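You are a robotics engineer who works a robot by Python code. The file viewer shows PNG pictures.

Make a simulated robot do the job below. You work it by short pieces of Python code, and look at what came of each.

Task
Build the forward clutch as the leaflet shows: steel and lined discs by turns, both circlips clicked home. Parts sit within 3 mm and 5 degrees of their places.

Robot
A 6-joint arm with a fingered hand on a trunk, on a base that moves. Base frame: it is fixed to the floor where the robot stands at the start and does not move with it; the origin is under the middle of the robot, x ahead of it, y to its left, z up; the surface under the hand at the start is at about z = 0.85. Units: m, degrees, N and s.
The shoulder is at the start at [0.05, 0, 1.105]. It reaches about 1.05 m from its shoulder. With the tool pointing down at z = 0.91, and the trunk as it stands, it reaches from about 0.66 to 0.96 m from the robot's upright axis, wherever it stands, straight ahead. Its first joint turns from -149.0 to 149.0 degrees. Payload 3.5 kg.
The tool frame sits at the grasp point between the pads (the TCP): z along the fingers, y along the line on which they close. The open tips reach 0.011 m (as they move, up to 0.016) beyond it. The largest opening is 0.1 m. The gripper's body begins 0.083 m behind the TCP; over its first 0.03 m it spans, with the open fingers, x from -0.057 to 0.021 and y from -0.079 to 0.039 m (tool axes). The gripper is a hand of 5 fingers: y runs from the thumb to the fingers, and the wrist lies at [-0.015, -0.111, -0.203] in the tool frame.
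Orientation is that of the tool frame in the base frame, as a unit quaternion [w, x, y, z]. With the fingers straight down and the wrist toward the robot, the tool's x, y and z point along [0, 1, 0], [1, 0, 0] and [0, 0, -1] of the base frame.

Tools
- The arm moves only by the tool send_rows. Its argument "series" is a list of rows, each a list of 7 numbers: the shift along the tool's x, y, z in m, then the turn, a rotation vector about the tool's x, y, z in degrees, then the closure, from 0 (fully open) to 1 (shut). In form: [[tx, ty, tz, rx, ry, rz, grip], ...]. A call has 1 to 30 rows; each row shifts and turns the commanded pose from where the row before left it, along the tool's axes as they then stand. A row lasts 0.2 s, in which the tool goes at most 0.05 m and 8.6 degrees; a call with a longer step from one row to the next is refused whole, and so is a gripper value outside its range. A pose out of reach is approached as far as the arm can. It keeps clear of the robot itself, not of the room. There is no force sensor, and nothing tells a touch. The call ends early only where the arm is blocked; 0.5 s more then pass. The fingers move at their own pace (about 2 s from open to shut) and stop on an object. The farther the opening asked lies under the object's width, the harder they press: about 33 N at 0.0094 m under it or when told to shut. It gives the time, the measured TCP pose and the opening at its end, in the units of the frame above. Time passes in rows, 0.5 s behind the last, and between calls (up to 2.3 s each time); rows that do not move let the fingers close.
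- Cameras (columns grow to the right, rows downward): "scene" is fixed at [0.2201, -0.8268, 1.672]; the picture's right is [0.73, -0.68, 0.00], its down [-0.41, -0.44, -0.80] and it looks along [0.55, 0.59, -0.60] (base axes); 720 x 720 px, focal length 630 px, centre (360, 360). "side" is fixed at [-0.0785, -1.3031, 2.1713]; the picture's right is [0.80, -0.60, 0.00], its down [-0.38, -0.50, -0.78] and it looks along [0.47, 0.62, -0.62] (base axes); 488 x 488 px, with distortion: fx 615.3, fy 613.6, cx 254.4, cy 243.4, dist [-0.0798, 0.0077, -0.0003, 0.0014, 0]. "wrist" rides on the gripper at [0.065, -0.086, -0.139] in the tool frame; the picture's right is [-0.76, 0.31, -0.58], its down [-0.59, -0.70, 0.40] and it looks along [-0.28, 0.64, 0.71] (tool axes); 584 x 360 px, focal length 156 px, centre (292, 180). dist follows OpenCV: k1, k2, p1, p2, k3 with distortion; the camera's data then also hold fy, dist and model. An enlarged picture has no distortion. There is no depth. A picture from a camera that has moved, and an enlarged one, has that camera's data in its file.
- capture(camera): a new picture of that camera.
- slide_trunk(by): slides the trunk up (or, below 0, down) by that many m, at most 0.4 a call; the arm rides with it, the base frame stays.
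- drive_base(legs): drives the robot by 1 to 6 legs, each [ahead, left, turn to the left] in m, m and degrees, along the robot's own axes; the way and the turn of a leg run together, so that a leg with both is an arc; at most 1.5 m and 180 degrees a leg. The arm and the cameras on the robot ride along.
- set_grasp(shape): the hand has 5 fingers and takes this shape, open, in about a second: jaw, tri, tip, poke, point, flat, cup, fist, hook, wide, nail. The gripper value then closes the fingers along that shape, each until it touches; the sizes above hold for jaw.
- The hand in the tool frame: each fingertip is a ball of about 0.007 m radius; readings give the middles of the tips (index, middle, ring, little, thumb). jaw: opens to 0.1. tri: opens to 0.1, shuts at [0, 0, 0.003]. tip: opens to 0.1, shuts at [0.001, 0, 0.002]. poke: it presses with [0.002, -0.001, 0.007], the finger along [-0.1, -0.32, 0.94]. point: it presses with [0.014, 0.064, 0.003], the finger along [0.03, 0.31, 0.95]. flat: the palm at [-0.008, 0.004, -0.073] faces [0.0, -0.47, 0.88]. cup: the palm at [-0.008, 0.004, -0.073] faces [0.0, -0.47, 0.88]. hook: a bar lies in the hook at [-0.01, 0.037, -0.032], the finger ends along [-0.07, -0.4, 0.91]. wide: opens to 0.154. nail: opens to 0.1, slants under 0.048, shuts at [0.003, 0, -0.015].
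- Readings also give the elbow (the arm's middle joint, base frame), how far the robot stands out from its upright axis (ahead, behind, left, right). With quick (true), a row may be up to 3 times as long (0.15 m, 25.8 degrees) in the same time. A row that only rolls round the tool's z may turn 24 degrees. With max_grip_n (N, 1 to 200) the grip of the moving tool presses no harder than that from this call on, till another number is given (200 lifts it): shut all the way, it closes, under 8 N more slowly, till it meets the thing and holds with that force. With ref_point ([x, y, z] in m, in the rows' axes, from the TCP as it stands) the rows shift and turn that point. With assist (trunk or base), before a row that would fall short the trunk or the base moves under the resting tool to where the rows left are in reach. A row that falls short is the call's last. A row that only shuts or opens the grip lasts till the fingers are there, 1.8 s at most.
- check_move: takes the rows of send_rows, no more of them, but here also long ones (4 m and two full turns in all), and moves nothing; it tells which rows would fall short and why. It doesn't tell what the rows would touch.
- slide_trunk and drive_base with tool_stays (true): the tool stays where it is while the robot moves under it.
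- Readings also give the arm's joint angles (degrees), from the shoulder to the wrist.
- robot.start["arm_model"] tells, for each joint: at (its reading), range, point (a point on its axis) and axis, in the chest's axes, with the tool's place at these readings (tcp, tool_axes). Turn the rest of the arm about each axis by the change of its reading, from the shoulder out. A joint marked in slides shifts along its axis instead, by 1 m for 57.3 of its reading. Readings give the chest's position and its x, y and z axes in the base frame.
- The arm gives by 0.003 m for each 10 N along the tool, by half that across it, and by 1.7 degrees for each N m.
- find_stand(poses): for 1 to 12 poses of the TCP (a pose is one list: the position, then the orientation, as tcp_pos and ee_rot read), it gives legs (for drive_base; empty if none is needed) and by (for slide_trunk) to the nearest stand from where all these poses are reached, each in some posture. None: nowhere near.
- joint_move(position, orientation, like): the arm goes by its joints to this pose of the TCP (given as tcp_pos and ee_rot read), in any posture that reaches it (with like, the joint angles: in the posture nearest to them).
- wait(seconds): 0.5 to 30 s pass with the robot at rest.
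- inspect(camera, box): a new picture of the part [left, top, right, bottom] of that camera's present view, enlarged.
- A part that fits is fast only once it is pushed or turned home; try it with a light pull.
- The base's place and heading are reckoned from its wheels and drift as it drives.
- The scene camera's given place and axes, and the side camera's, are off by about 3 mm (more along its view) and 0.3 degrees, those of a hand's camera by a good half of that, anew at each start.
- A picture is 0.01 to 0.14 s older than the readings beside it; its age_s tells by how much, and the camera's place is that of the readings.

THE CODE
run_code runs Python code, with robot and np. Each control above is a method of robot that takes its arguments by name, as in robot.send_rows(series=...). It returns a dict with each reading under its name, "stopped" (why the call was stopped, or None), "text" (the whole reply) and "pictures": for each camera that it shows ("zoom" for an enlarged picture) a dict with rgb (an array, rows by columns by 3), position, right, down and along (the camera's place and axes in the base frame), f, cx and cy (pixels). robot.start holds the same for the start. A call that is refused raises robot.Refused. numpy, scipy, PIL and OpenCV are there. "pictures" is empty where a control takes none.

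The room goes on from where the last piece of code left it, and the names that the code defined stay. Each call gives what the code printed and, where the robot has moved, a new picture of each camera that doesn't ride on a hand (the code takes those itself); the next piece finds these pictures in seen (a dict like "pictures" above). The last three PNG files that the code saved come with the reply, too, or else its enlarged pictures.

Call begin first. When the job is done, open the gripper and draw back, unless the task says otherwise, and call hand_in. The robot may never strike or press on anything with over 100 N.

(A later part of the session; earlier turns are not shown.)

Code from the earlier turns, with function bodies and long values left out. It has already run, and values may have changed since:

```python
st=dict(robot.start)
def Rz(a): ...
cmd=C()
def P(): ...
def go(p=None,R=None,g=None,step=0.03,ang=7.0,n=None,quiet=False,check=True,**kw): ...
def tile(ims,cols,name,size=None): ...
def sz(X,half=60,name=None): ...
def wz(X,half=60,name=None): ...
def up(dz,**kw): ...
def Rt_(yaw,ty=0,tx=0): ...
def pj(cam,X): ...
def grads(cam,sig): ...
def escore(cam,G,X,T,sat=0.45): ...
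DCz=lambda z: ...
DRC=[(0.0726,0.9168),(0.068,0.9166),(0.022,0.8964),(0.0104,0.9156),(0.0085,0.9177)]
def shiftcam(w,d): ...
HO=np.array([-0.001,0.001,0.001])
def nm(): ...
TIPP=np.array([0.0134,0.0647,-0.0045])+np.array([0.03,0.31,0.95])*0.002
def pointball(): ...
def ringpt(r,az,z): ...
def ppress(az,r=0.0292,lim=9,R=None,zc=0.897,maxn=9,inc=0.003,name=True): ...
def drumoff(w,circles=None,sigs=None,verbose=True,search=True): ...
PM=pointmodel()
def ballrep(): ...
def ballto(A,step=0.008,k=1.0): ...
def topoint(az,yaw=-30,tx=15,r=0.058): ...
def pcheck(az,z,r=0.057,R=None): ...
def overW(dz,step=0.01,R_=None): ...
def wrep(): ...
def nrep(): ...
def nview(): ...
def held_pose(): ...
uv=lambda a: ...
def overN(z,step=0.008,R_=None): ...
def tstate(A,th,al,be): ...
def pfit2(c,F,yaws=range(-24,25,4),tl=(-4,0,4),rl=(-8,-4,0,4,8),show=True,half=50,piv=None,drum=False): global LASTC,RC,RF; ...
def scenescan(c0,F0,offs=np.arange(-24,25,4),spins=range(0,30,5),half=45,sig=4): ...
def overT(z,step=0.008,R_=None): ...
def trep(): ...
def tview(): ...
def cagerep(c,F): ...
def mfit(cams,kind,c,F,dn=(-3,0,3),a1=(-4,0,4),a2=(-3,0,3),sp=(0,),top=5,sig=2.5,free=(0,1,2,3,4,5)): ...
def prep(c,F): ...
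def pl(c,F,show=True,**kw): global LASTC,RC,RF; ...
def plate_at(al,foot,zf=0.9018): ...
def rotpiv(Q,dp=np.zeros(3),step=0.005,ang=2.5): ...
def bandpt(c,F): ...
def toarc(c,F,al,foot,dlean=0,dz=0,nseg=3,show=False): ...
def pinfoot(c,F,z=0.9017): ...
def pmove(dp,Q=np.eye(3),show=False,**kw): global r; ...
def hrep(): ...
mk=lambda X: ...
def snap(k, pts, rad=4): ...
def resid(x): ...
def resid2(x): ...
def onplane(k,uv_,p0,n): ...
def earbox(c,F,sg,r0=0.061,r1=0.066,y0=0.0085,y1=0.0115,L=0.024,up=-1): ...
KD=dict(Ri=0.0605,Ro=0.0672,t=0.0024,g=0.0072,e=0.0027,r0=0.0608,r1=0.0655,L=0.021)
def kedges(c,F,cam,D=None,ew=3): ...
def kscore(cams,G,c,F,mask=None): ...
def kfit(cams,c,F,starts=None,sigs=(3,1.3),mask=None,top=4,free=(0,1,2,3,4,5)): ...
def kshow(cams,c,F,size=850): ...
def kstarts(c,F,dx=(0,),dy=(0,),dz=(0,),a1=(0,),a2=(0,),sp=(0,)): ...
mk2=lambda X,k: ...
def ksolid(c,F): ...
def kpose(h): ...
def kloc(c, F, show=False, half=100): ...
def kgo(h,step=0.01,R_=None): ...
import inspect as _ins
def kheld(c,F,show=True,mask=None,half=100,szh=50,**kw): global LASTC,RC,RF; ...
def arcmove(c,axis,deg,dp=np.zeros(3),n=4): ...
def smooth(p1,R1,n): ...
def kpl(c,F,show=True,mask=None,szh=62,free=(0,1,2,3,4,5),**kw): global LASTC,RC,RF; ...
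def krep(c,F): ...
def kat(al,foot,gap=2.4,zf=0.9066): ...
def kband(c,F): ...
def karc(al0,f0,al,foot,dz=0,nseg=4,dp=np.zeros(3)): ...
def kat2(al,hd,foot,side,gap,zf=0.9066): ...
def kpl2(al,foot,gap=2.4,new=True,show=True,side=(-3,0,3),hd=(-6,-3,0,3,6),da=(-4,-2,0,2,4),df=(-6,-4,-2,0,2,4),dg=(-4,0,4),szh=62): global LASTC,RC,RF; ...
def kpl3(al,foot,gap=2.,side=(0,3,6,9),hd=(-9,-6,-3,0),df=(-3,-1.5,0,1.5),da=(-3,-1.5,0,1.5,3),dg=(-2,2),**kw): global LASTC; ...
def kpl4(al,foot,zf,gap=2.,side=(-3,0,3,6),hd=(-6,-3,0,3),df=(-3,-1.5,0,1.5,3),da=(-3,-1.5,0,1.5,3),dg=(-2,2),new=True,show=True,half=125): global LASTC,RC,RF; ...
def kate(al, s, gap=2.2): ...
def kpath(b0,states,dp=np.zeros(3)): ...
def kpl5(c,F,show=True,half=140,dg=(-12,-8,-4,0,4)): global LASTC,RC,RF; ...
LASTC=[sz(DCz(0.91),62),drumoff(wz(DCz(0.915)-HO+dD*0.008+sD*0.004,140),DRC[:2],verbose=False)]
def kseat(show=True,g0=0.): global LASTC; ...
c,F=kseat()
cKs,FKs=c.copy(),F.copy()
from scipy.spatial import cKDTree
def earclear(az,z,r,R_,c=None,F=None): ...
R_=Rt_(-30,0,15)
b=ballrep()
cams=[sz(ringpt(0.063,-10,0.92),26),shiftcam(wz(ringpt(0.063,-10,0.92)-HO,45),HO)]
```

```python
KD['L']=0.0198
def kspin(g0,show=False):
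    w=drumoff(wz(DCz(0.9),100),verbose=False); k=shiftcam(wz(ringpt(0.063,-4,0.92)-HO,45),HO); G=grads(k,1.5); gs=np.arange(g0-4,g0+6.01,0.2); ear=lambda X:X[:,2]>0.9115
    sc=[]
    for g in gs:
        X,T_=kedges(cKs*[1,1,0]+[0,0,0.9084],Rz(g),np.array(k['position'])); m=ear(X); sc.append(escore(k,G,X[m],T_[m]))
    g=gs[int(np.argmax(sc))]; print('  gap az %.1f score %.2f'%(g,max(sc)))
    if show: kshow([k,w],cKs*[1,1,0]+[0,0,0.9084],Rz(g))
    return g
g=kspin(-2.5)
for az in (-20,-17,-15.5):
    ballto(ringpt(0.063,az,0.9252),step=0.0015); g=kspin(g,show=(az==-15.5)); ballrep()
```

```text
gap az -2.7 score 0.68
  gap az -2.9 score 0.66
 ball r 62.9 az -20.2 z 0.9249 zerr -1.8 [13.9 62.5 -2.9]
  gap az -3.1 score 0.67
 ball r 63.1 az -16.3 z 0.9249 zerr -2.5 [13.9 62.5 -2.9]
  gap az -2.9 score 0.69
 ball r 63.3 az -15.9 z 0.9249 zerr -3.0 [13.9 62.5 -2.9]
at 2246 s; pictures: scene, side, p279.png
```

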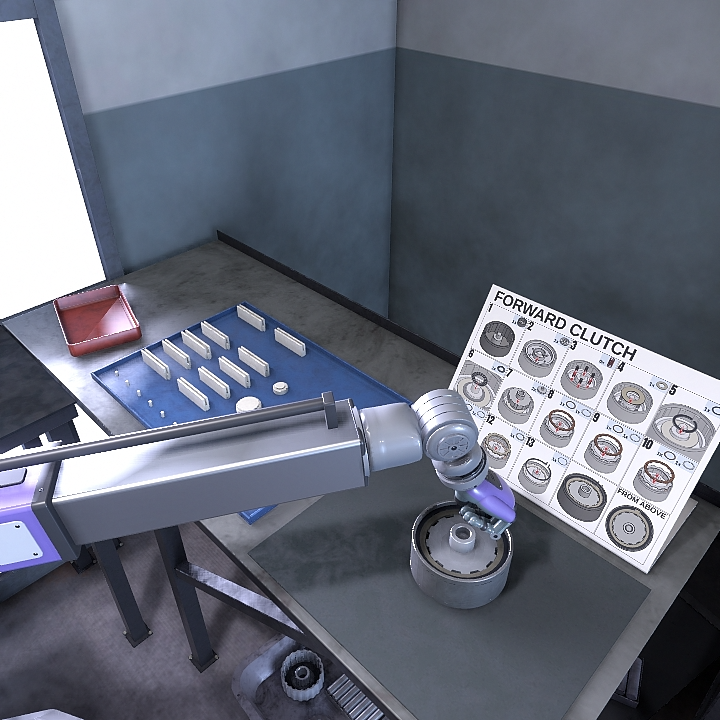

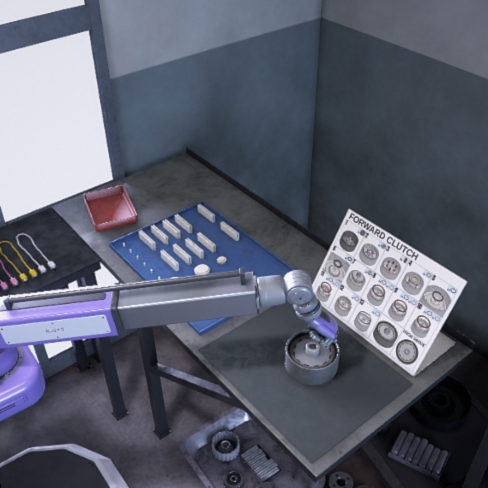

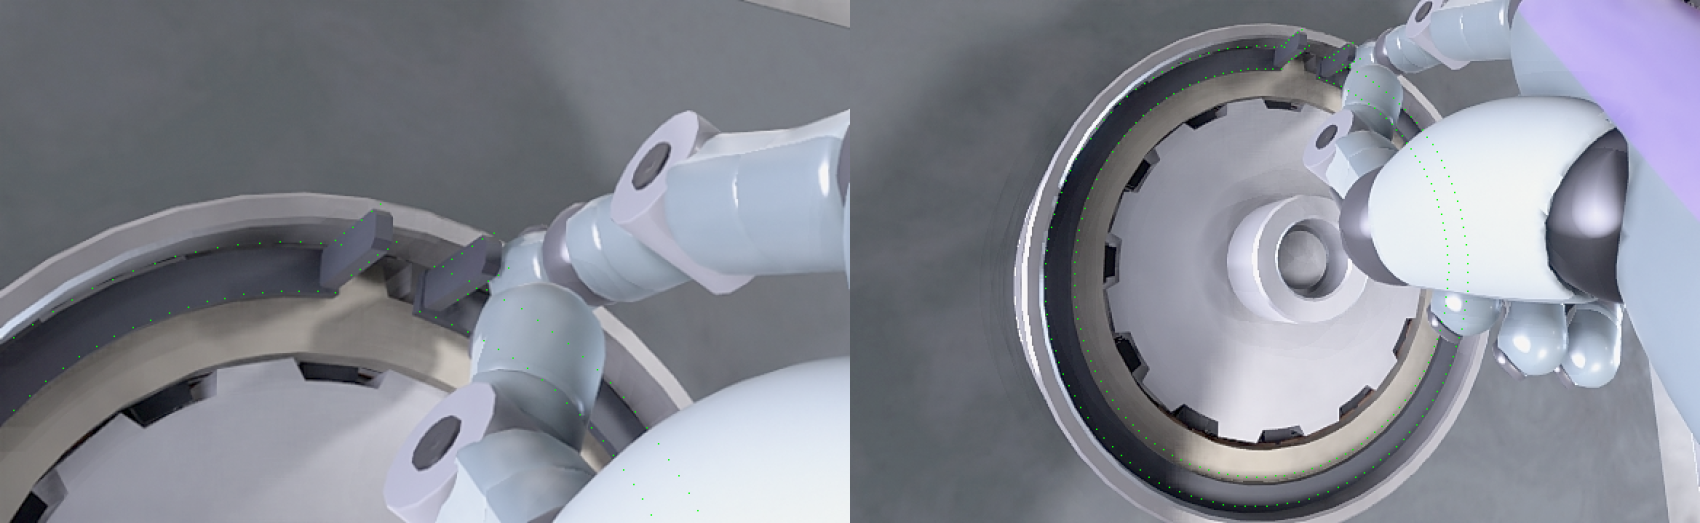

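```python
def terr(az): return -(P()-cmd.p)@uv(az+90)*1000
print('terr %.1f'%terr(-14))
for i in range(2):
    go(cmd.p+uv(-14+90)*0.0015,step=0.0015,quiet=True); g=kspin(g,show=(i==1)); ballrep(); print('terr %.1f'%terr(-14))
```

```text
terr 1.2
  gap az -2.3 score 0.67
 ball r 63.2 az -15.6 z 0.9267 zerr -2.0 [12.6 62.2 -4.1]
terr 1.8
  gap az -0.1 score 0.71
 ball r 64.2 az -14.0 z 0.9257 zerr -2.1 [12.4 63.4 -3.8]
terr 1.1
at 2248 s; pictures: scene, side, p280.png
```

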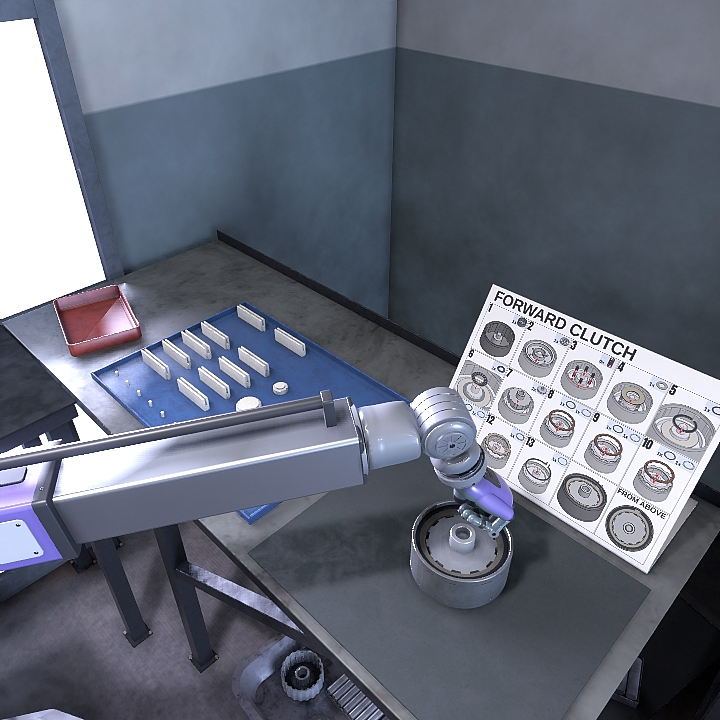

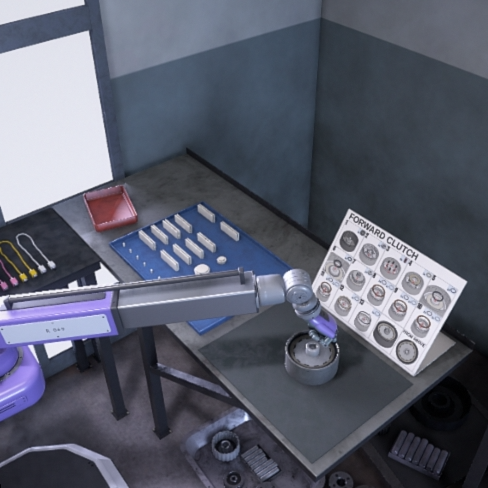

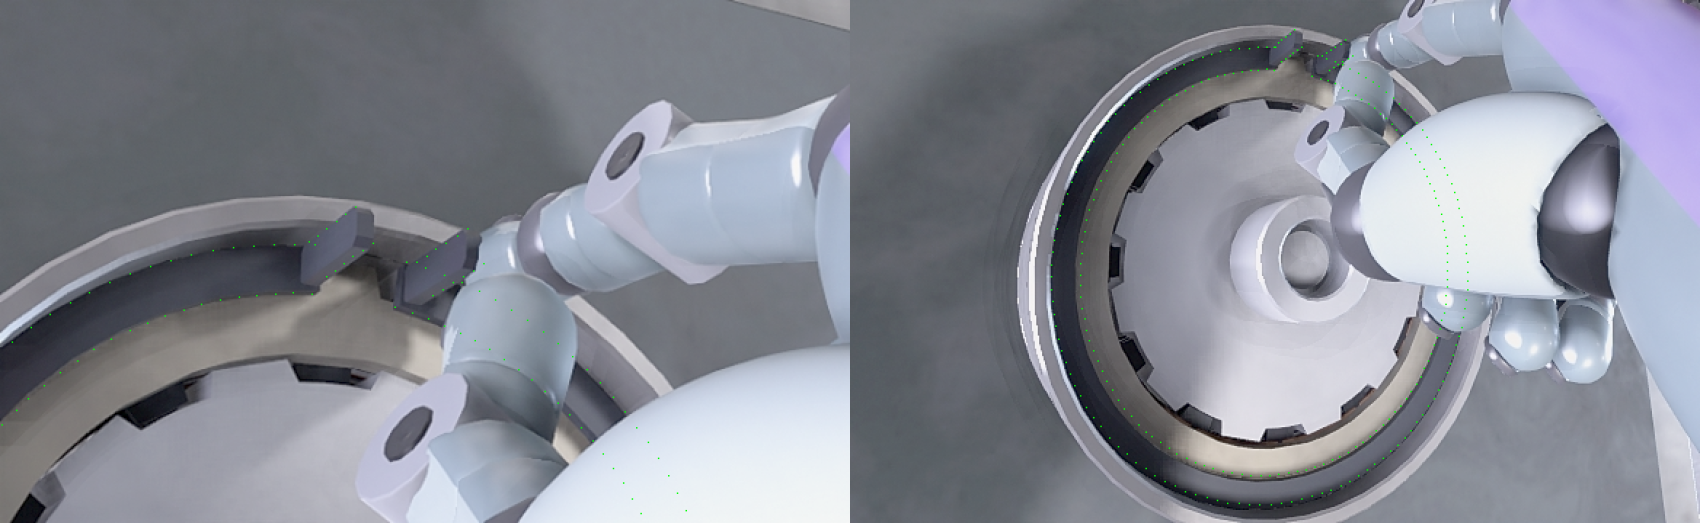

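```python
go(cmd.p+uv(-12+90)*0.0021,step=0.0011,quiet=True); g=kspin(g); ballrep(); print('terr %.1f'%terr(-14))
go(cmd.p-uv(-12+90)*0.006,step=0.003,quiet=True); g=kspin(g,show=True); ballrep()
```

```text
gap az 2.3 score 0.73
 ball r 62.8 az -10.8 z 0.9261 zerr -1.6 [13.7 61.9 -2.8]
terr 1.1
  gap az 2.5 score 0.76
 ball r 63.2 az -16.3 z 0.9255 zerr -1.5 [13.7 61.9 -2.8]
at 2249 s; pictures: scene, side, p281.png
```

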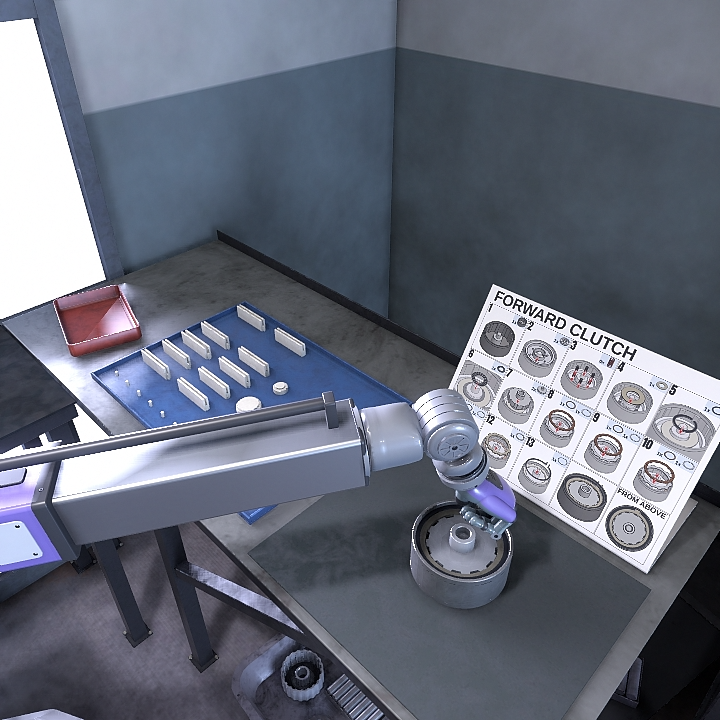

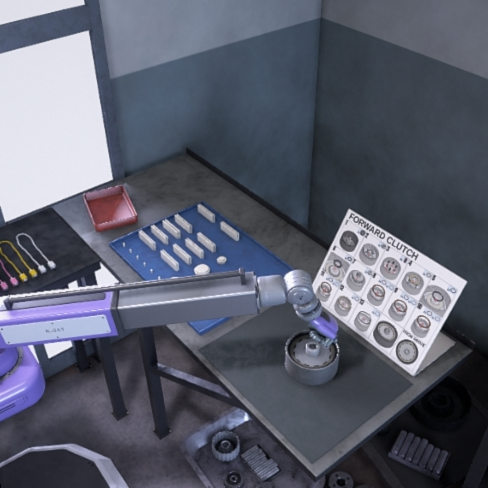

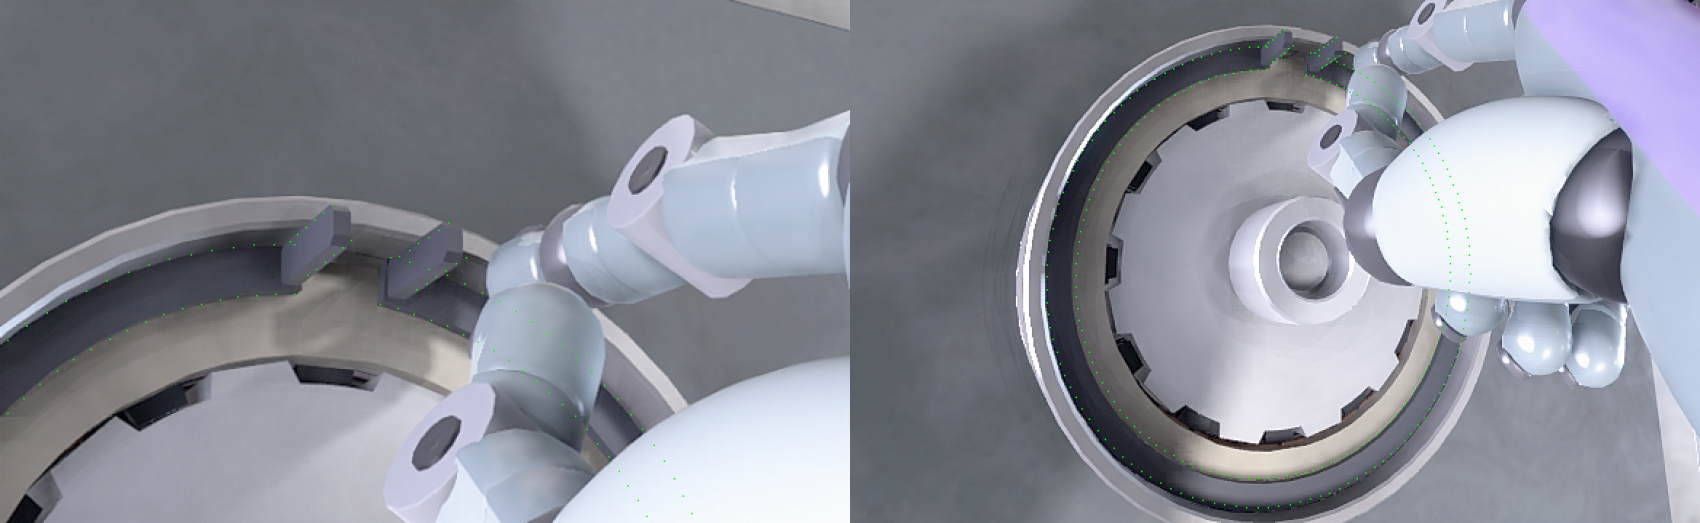

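```python
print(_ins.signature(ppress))
ballto(ringpt(0.061,-43,0.927),step=0.006)
s0,s1=ppress(-43,r=0.0611,lim=9,zc=0.9166,maxn=9,inc=0.002)
ballrep(); k=shiftcam(wz(ringpt(0.061,-43,0.915)-HO,45),HO); w=drumoff(wz(DCz(0.9),100),verbose=True); g=kspin(g)
up(0.008,step=0.003,quiet=True); up(0.012,step=0.005,quiet=True); ballrep()
tile([k['rgb'],w['rgb'],s0['rgb'],s1['rgb']],2,nm(),size=700)
```

```text
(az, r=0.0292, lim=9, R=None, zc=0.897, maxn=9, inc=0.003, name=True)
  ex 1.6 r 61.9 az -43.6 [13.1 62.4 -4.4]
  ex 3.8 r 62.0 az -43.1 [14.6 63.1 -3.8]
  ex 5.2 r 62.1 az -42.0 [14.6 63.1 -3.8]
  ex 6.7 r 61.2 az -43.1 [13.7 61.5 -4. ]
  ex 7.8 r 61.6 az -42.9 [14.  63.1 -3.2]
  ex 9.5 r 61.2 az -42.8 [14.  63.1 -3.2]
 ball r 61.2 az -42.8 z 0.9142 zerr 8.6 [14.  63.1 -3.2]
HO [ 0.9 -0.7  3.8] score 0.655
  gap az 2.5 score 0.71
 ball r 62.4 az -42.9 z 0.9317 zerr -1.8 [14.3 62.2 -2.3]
at 2258 s; pictures: scene, side, p282.png
```

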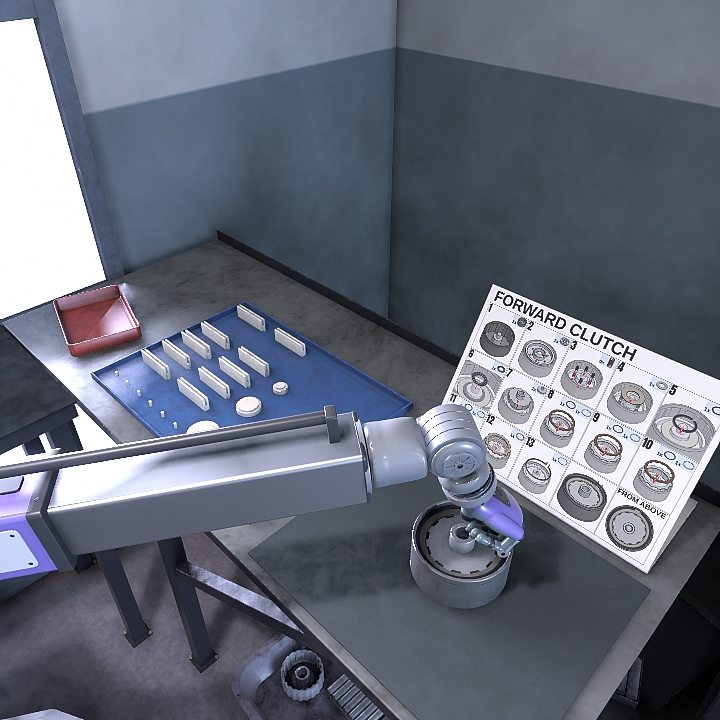

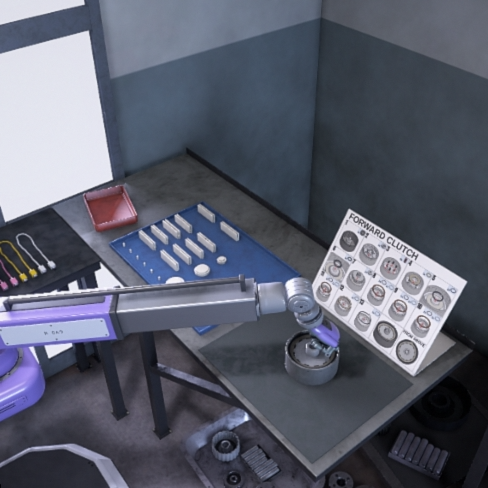

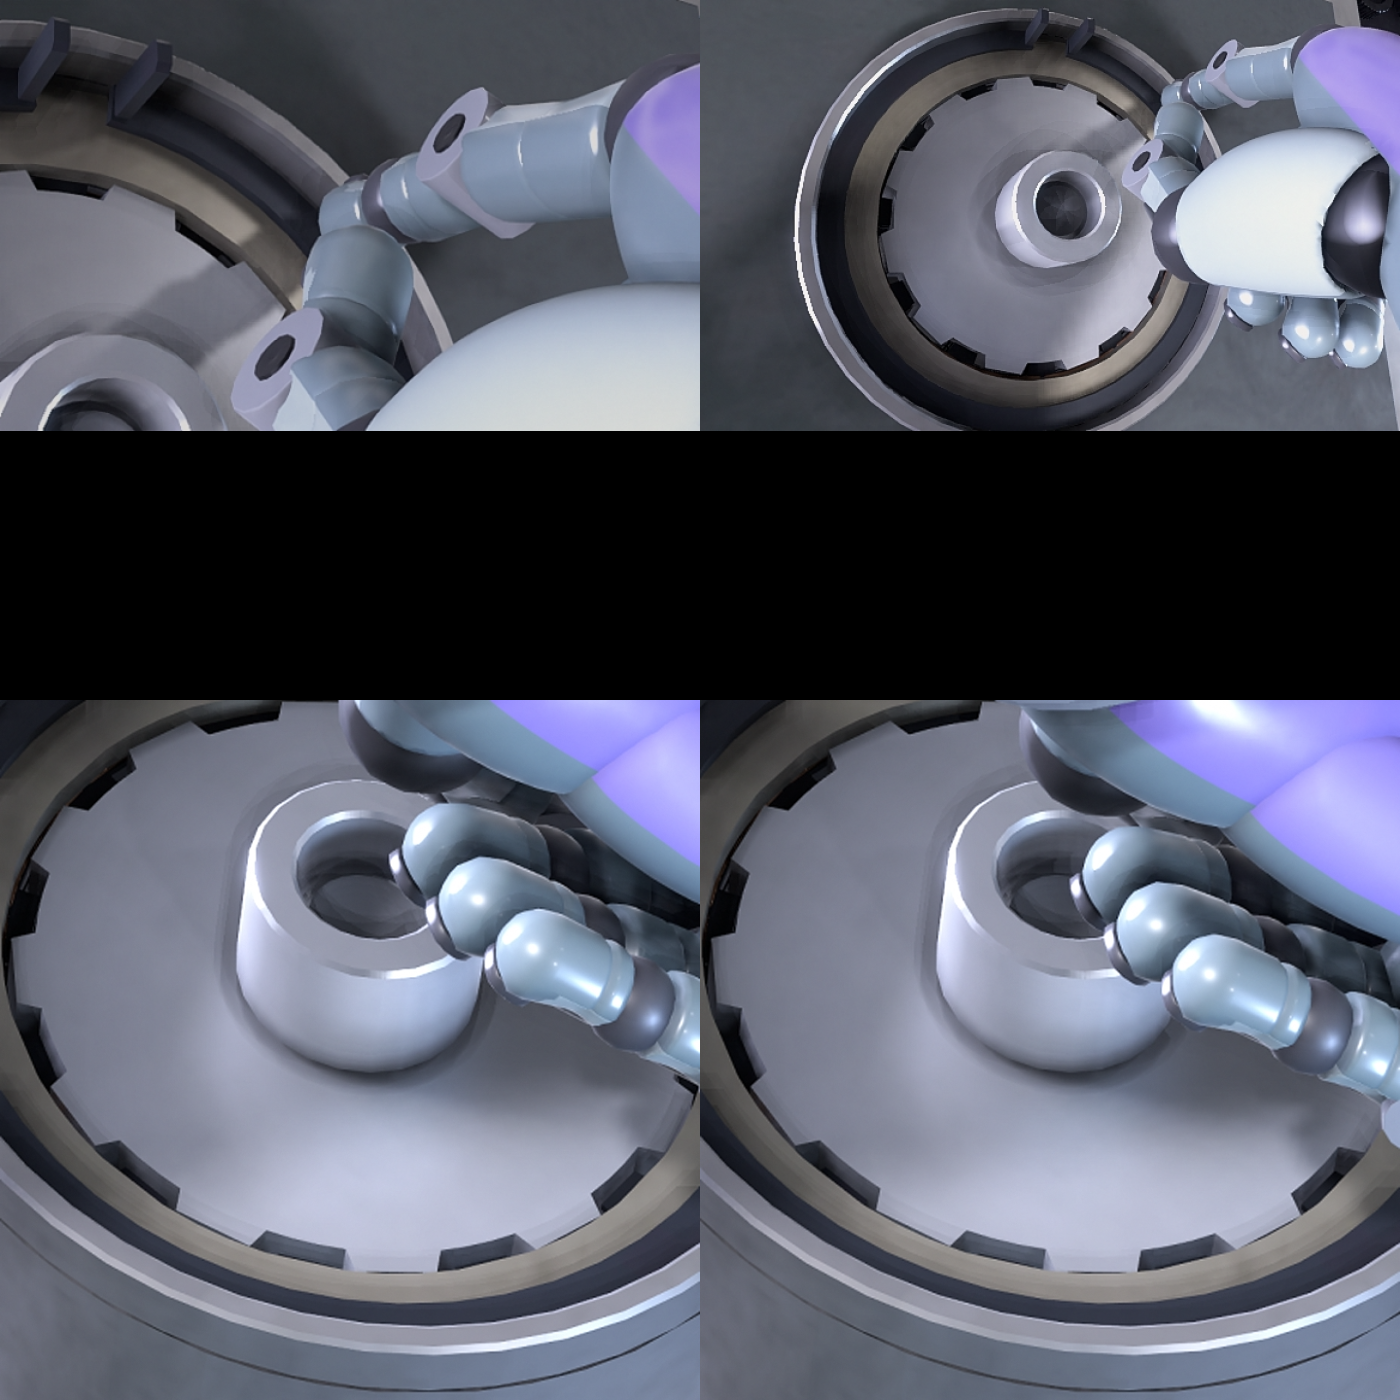

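```python
ims=[]
def kpress(az,r=0.0603,lim=9):
    b=pointball(); ballto(np.r_[b[:2],0.945],step=0.006); ballto(ringpt(r,az,0.945),step=0.02); ballto(ringpt(r,az,0.928),step=0.006); drumoff(wz(DCz(0.9),100),verbose=False)
    ppress(az,r=r,lim=lim,zc=0.9166,maxn=12,inc=0.002); ballrep()
    ims.append(sz(ringpt(0.061,az,0.915),22)['rgb']); ims.append(wz(ringpt(0.061,az,0.915)-HO,45)['rgb'])
    up(0.008,step=0.003,quiet=True); up(0.014,step=0.005,quiet=True); drumoff(wz(DCz(0.9),100),verbose=False)
kpress(197); kpress(77); tile(ims,2,nm(),size=700); g=kspin(g)
```

```text
ex 3.2 r 59.9 az -162.1 [14.3 62.2 -2.3]
  ex 3.4 r 60.0 az -162.3 [14.3 62.2 -2.3]
  ex 3.9 r 58.6 az -161.2 [14.4 63.4 -4.1]
  ex 4.3 r 59.2 az -161.5 [14.4 63.4 -4.1]
  ex 5.8 r 59.3 az -160.7 [14.4 63.4 -4.1]
  ex 6.6 r 58.2 az -161.5 [14.4 63.4 -4.1]
  ex 9.3 r 61.1 az -162.3 [13.8 61.8 -2.2]
 ball r 61.1 az -162.3 z 0.9080 zerr 5.6 [13.8 61.8 -2.2]
  ex -1.5 r 60.3 az 76.2 [14.5 62.6 -3.6]
  ex -1.9 r 60.2 az 76.2 [14.5 62.6 -3.6]
  ex -0.3 r 58.8 az 76.4 [13.2 62.7 -3. ]
  ex 1.8 r 59.7 az 76.2 [13.8 62.4 -3.7]
  ex 3.5 r 60.1 az 76.3 [14.3 62.2 -3.4]
  ex 4.1 r 59.6 az 75.8 [14.1 63.3 -4.3]
  ex 6.7 r 59.3 az 75.5 [14.1 63.3 -4.3]
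  ex 8.2 r 59.2 az 76.0 [14.1 63.3 -4.3]
  ex 8.9 r 59.9 az 76.0 [14.1 63.3 -4.3]
  ex 10.8 r 59.8 az 76.0 [14.1 63.3 -4.3]
 ball r 59.8 az 76.0 z 0.9072 zerr 11.5 [14.1 63.3 -4.3]
  gap az 0.9 score 0.60
at 2283 s; pictures: scene, side, p283.png
```

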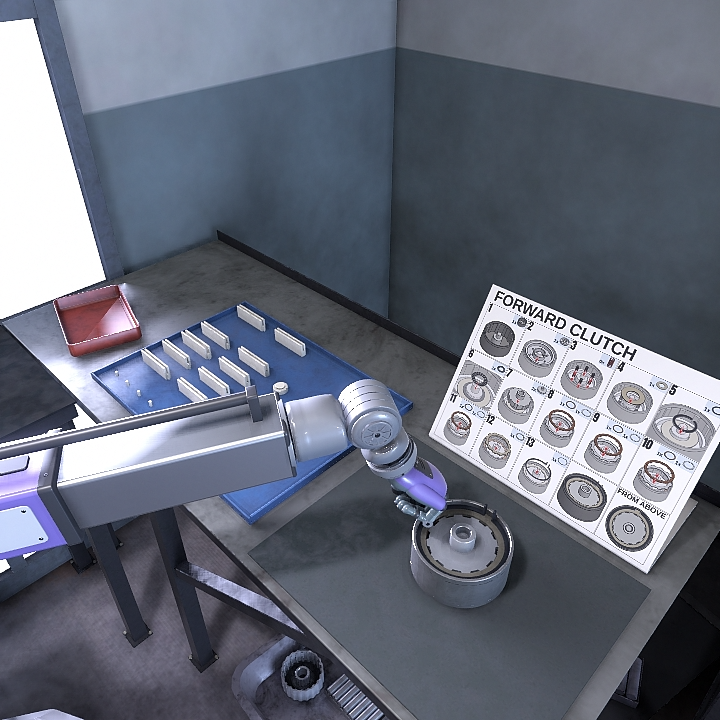

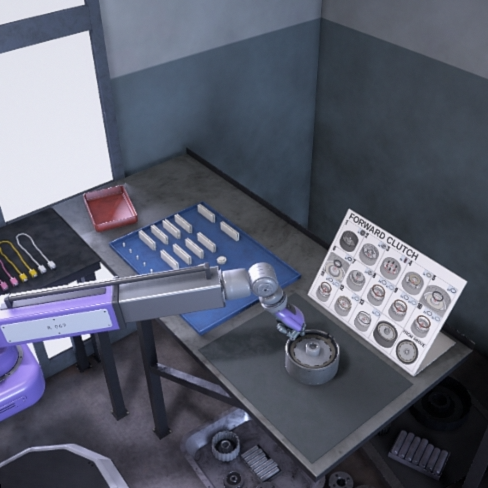

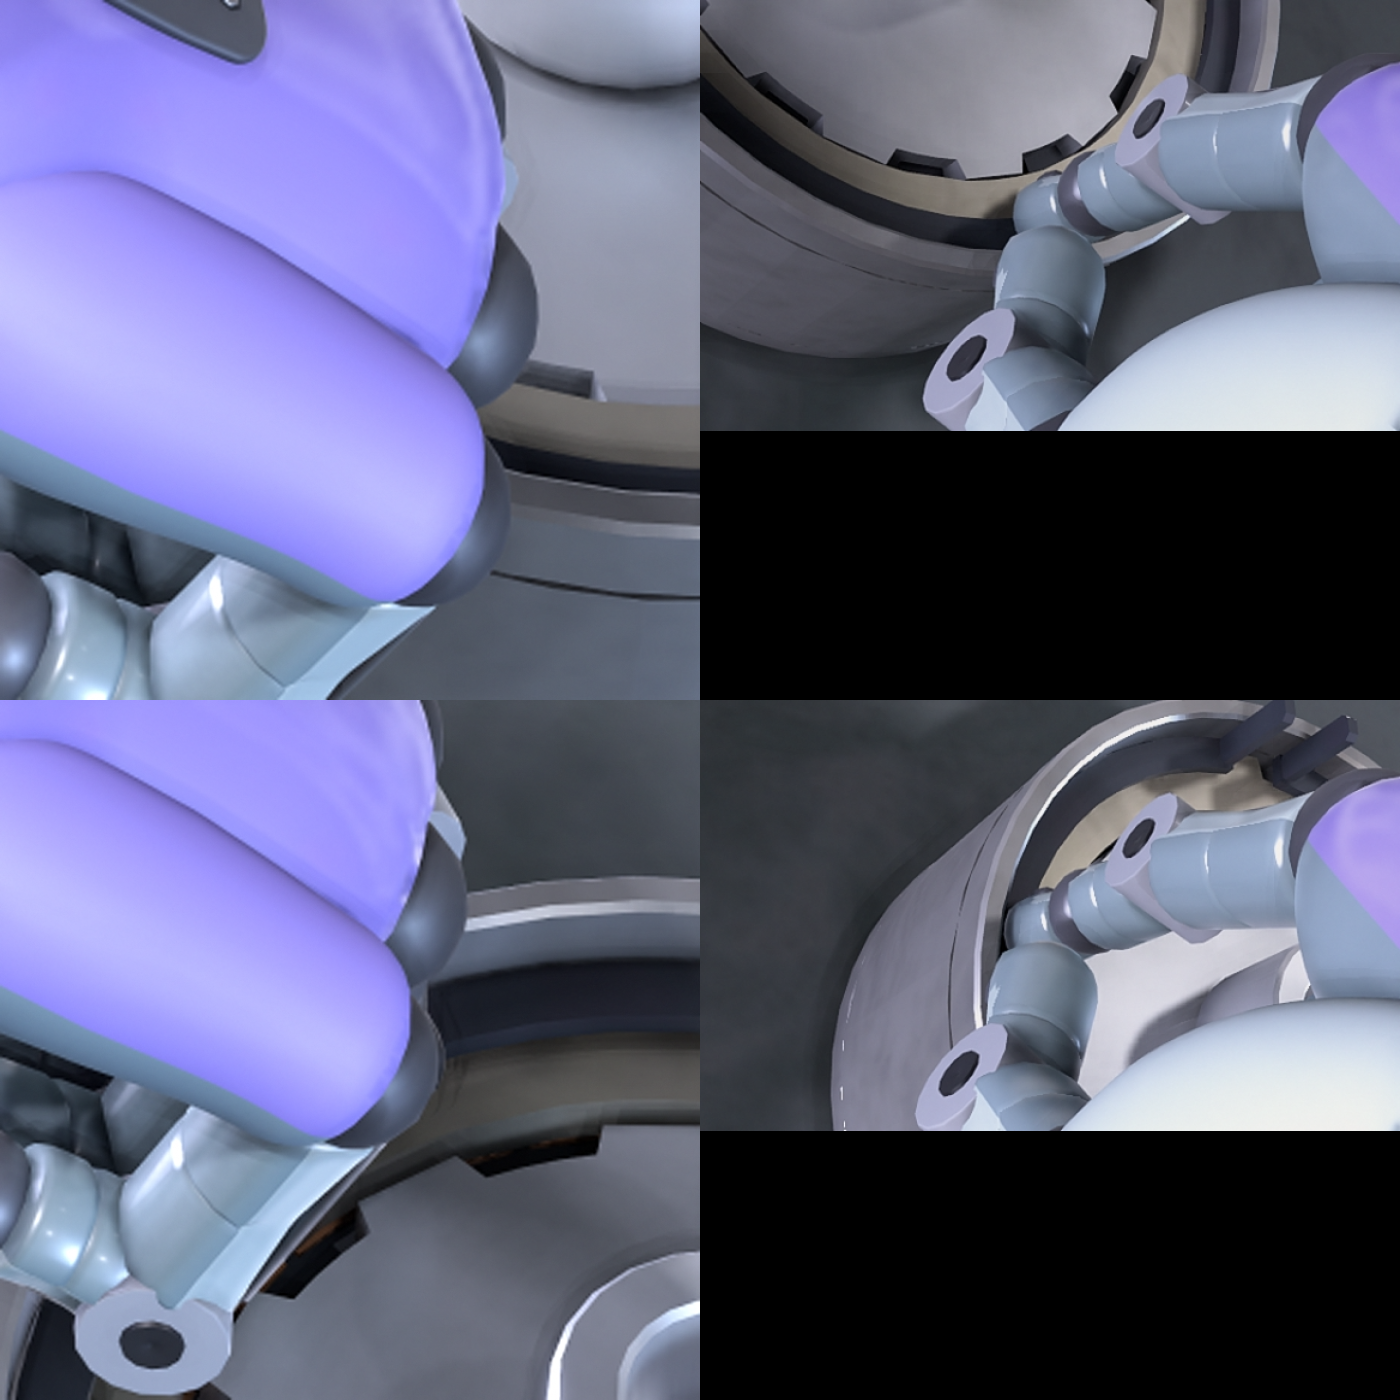

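```python
def toear(az=-22,z=0.9252):
    b=pointball(); ballto(np.r_[b[:2],0.948],step=0.006); ballto(ringpt(0.063,az-6,0.948),step=0.02); ballto(ringpt(0.063,az-6,0.932),step=0.006); drumoff(wz(DCz(0.9),100),verbose=False)
    ballto(ringpt(0.063,az,z),step=0.003); drumoff(wz(DCz(0.9),100),verbose=False); ballto(ringpt(0.063,az+6,z),step=0.002); ballrep()
toear(); g=kspin(1.5,show=True); print('terr %.1f'%terr(-14))
```

```text
ball r 62.7 az -15.9 z 0.9253 zerr 0.0 [13.6 61.9 -4.2]
  gap az 0.9 score 0.69
terr 2.3
at 2289 s; pictures: scene, side, p284.png
```

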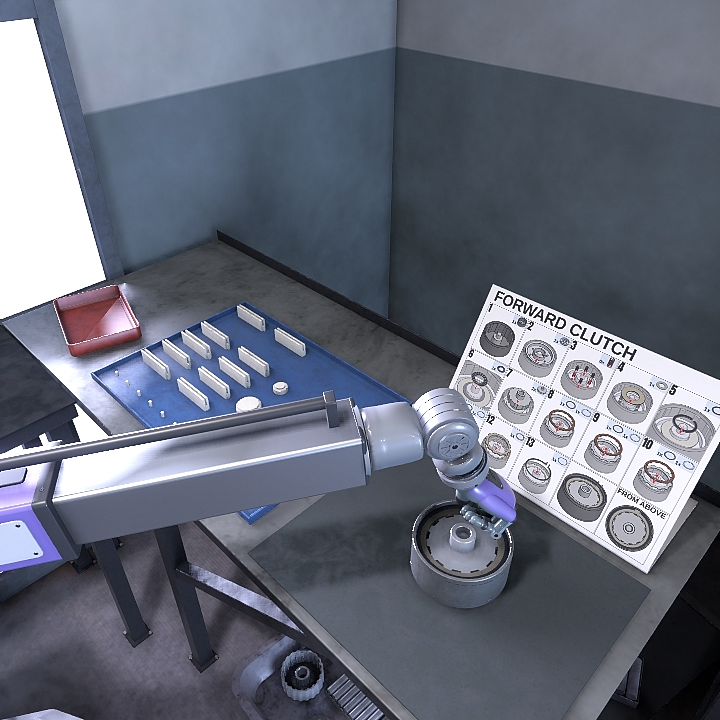

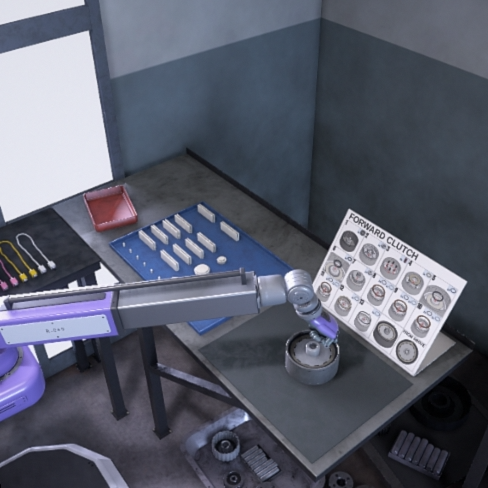

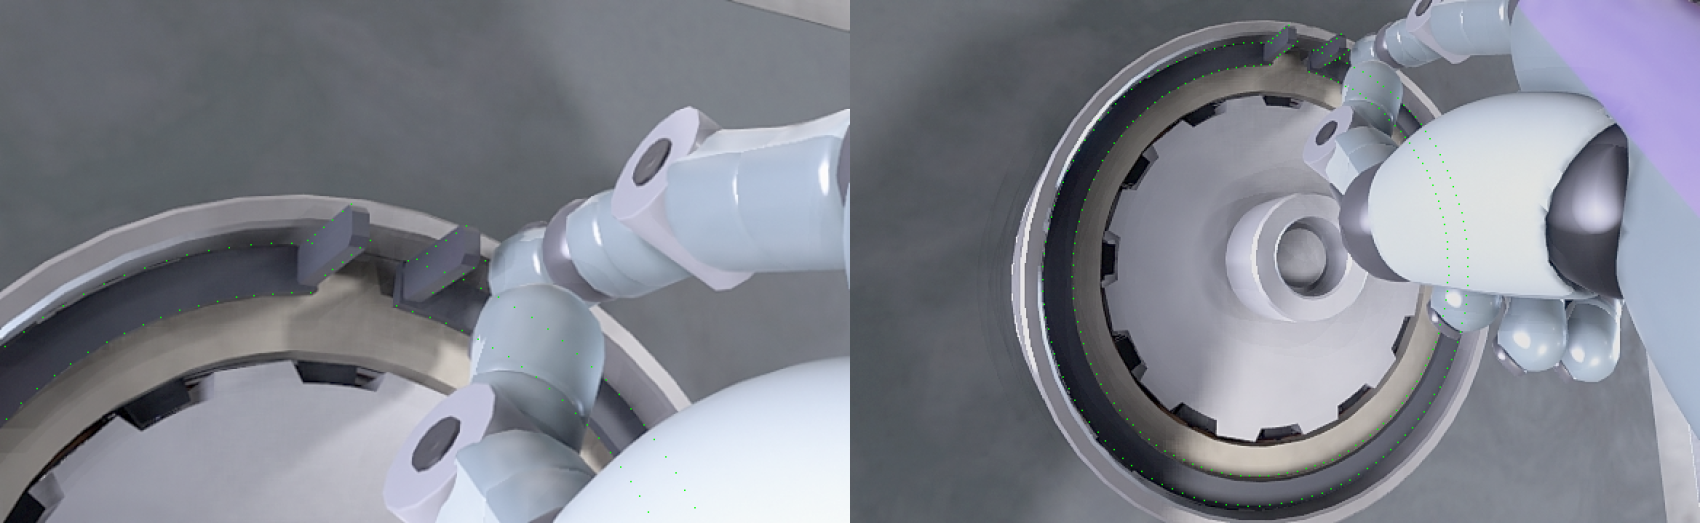

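```python
for d_ in (0.003,0.0012,0.0012):
    go(cmd.p+uv(-12+90)*d_,step=0.0015,quiet=True); g=kspin(g); ballrep(); print('terr %.1f'%terr(-14))
g=kspin(g,show=True)
```

```text
gap az -0.1 score 0.68
 ball r 63.6 az -14.0 z 0.9250 zerr -1.0 [13.6 61.9 -4.2]
terr 3.1
  gap az 0.9 score 0.71
 ball r 63.5 az -12.2 z 0.9258 zerr 0.7 [13.6 61.9 -4.2]
terr 1.2
  gap az 0.9 score 0.69
 ball r 64.6 az -12.0 z 0.9256 zerr -0.7 [13.7 63.2 -4.4]
terr 2.4
  gap az 0.9 score 0.69
at 2291 s; pictures: scene, side, p285.png
```

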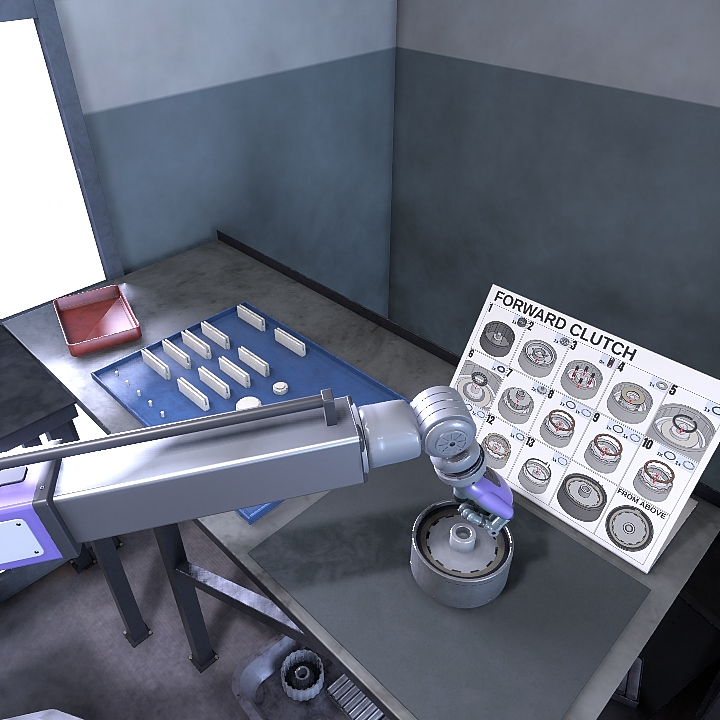

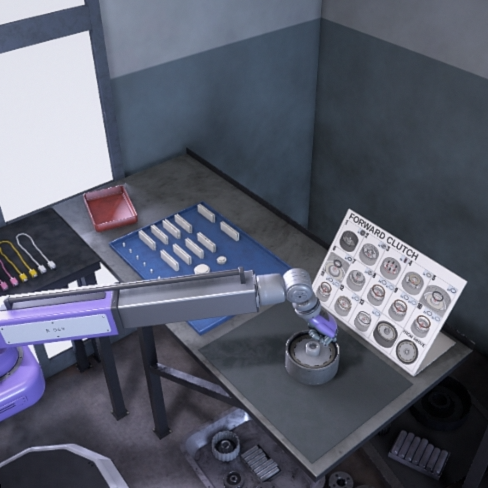

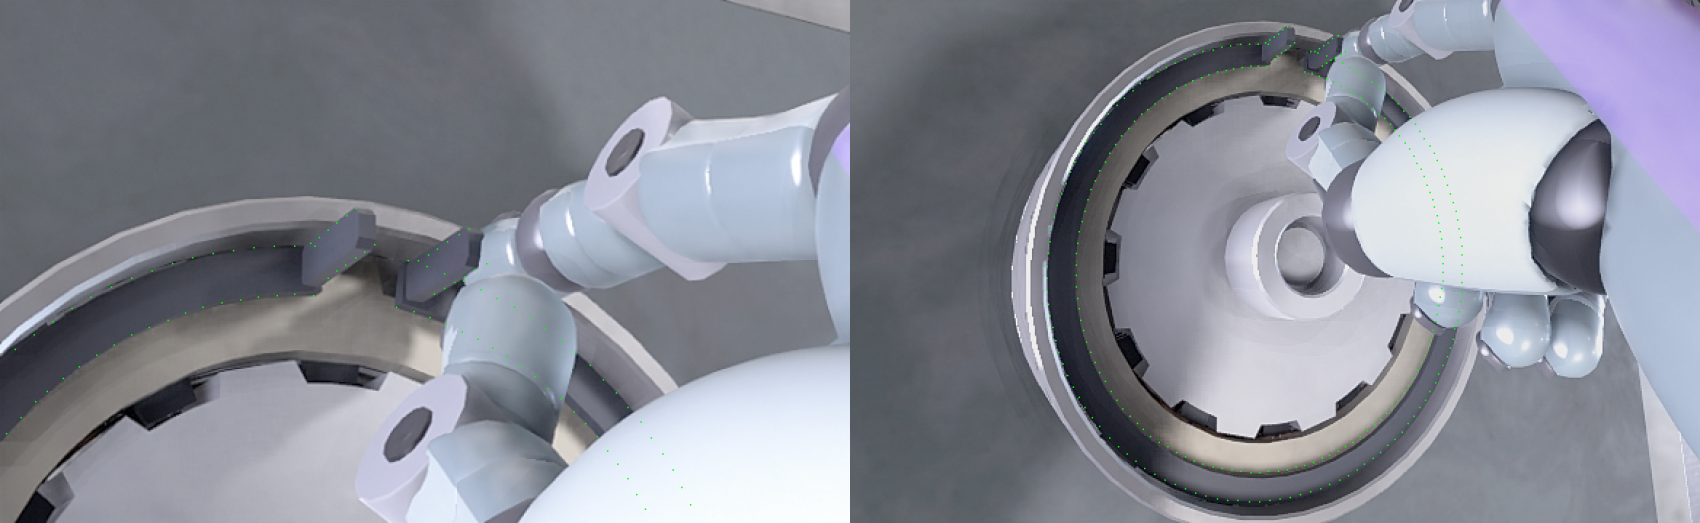

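```python
for d_ in (0.0012,0.0012):
    go(cmd.p+uv(-12+90)*d_,step=0.0015,quiet=True); g=kspin(g); ballrep(); print('terr %.1f'%terr(-14))
g=kspin(g,show=True)
```

```text
gap az 0.9 score 0.66
 ball r 64.1 az -11.6 z 0.9251 zerr -1.5 [12.7 62.8 -3.4]
terr 1.2
  gap az 0.7 score 0.62
 ball r 65.1 az -11.0 z 0.9271 zerr -0.2 [13.6 62.9 -4.7]
terr 3.2
  gap az 0.7 score 0.63
at 2292 s; pictures: scene, side, p286.png
```

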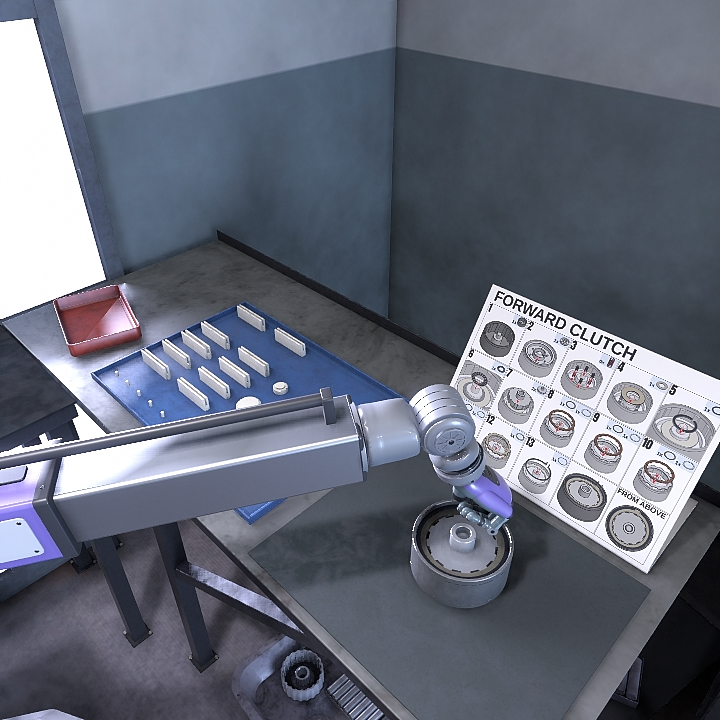

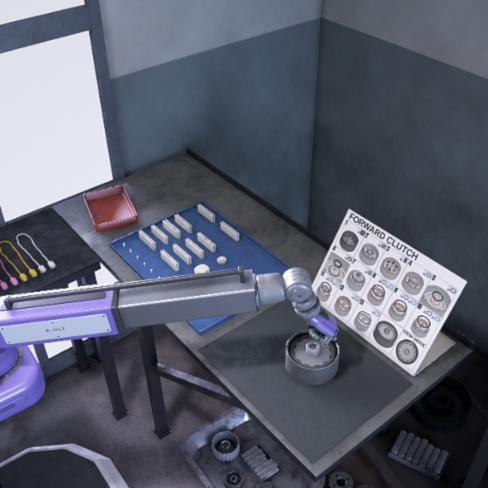

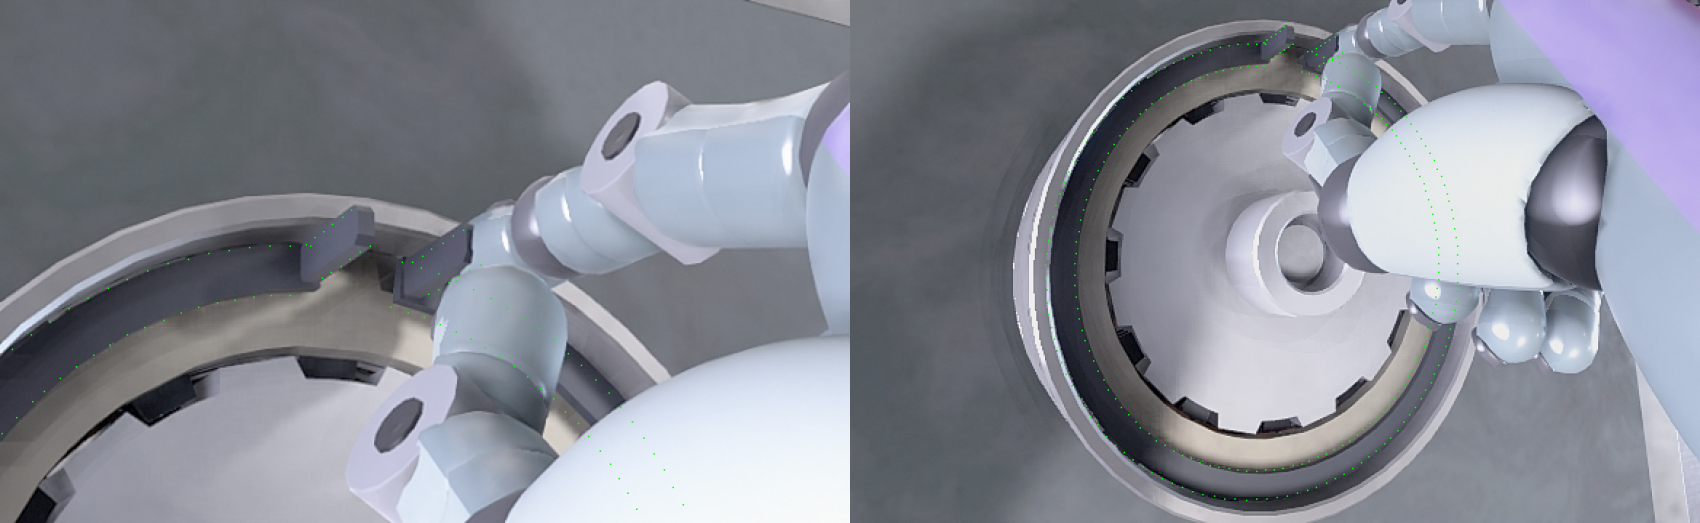

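```python
go(cmd.p-uv(-12+90)*0.006,step=0.003,quiet=True); drumoff(wz(DCz(0.9),100),verbose=False)
ballto(ringpt(0.0618,-16.5,0.9222),step=0.002); drumoff(wz(DCz(0.9),100),verbose=False); ballrep()
def earview():
    drumoff(wz(DCz(0.9),100),verbose=False); k=shiftcam(wz(ringpt(0.063,-4,0.92)-HO,36),HO); im=np.clip(255*(k['rgb']/255.)**0.65,0,255).astype(np.uint8)
    for u in pj(k,kedges(cKs*[1,1,0]+[0,0,0.9084],Rz(0.9),np.array(k['position']),ew=1)[0]).round().astype(int):
        if 0<=u[0]<im.shape[1]-1 and 0<=u[1]<im.shape[0]-1: im[u[1],u[0]]=(0,255,0)
    return im
ims=[earview()]; print('terr %.1f'%terr(-12))
go(cmd.p+uv(-12+90)*0.0072,step=0.0015,quiet=True); ims.append(earview()); ballrep(); print('terr %.1f'%terr(-12))
for i in range(2):
    up(0.0025,step=0.0013,quiet=True); ims.append(earview()); ballrep(); print('terr %.1f'%terr(-12))
tile(ims,2,nm(),size=850)
```

```text
ball r 61.8 az -18.5 z 0.9212 zerr -1.5 [13.8 61.8 -2.9]
terr 2.9
 ball r 61.8 az -12.0 z 0.9206 zerr -1.5 [14.3 62.8 -3. ]
terr 3.3
 ball r 61.9 az -11.6 z 0.9249 zerr -0.4 [13.7 62.2 -4.3]
terr 1.7
 ball r 61.4 az -12.4 z 0.9263 zerr -1.1 [13.3 62.4 -3.1]
terr 2.3
at 2297 s; pictures: scene, side, p287.png
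```

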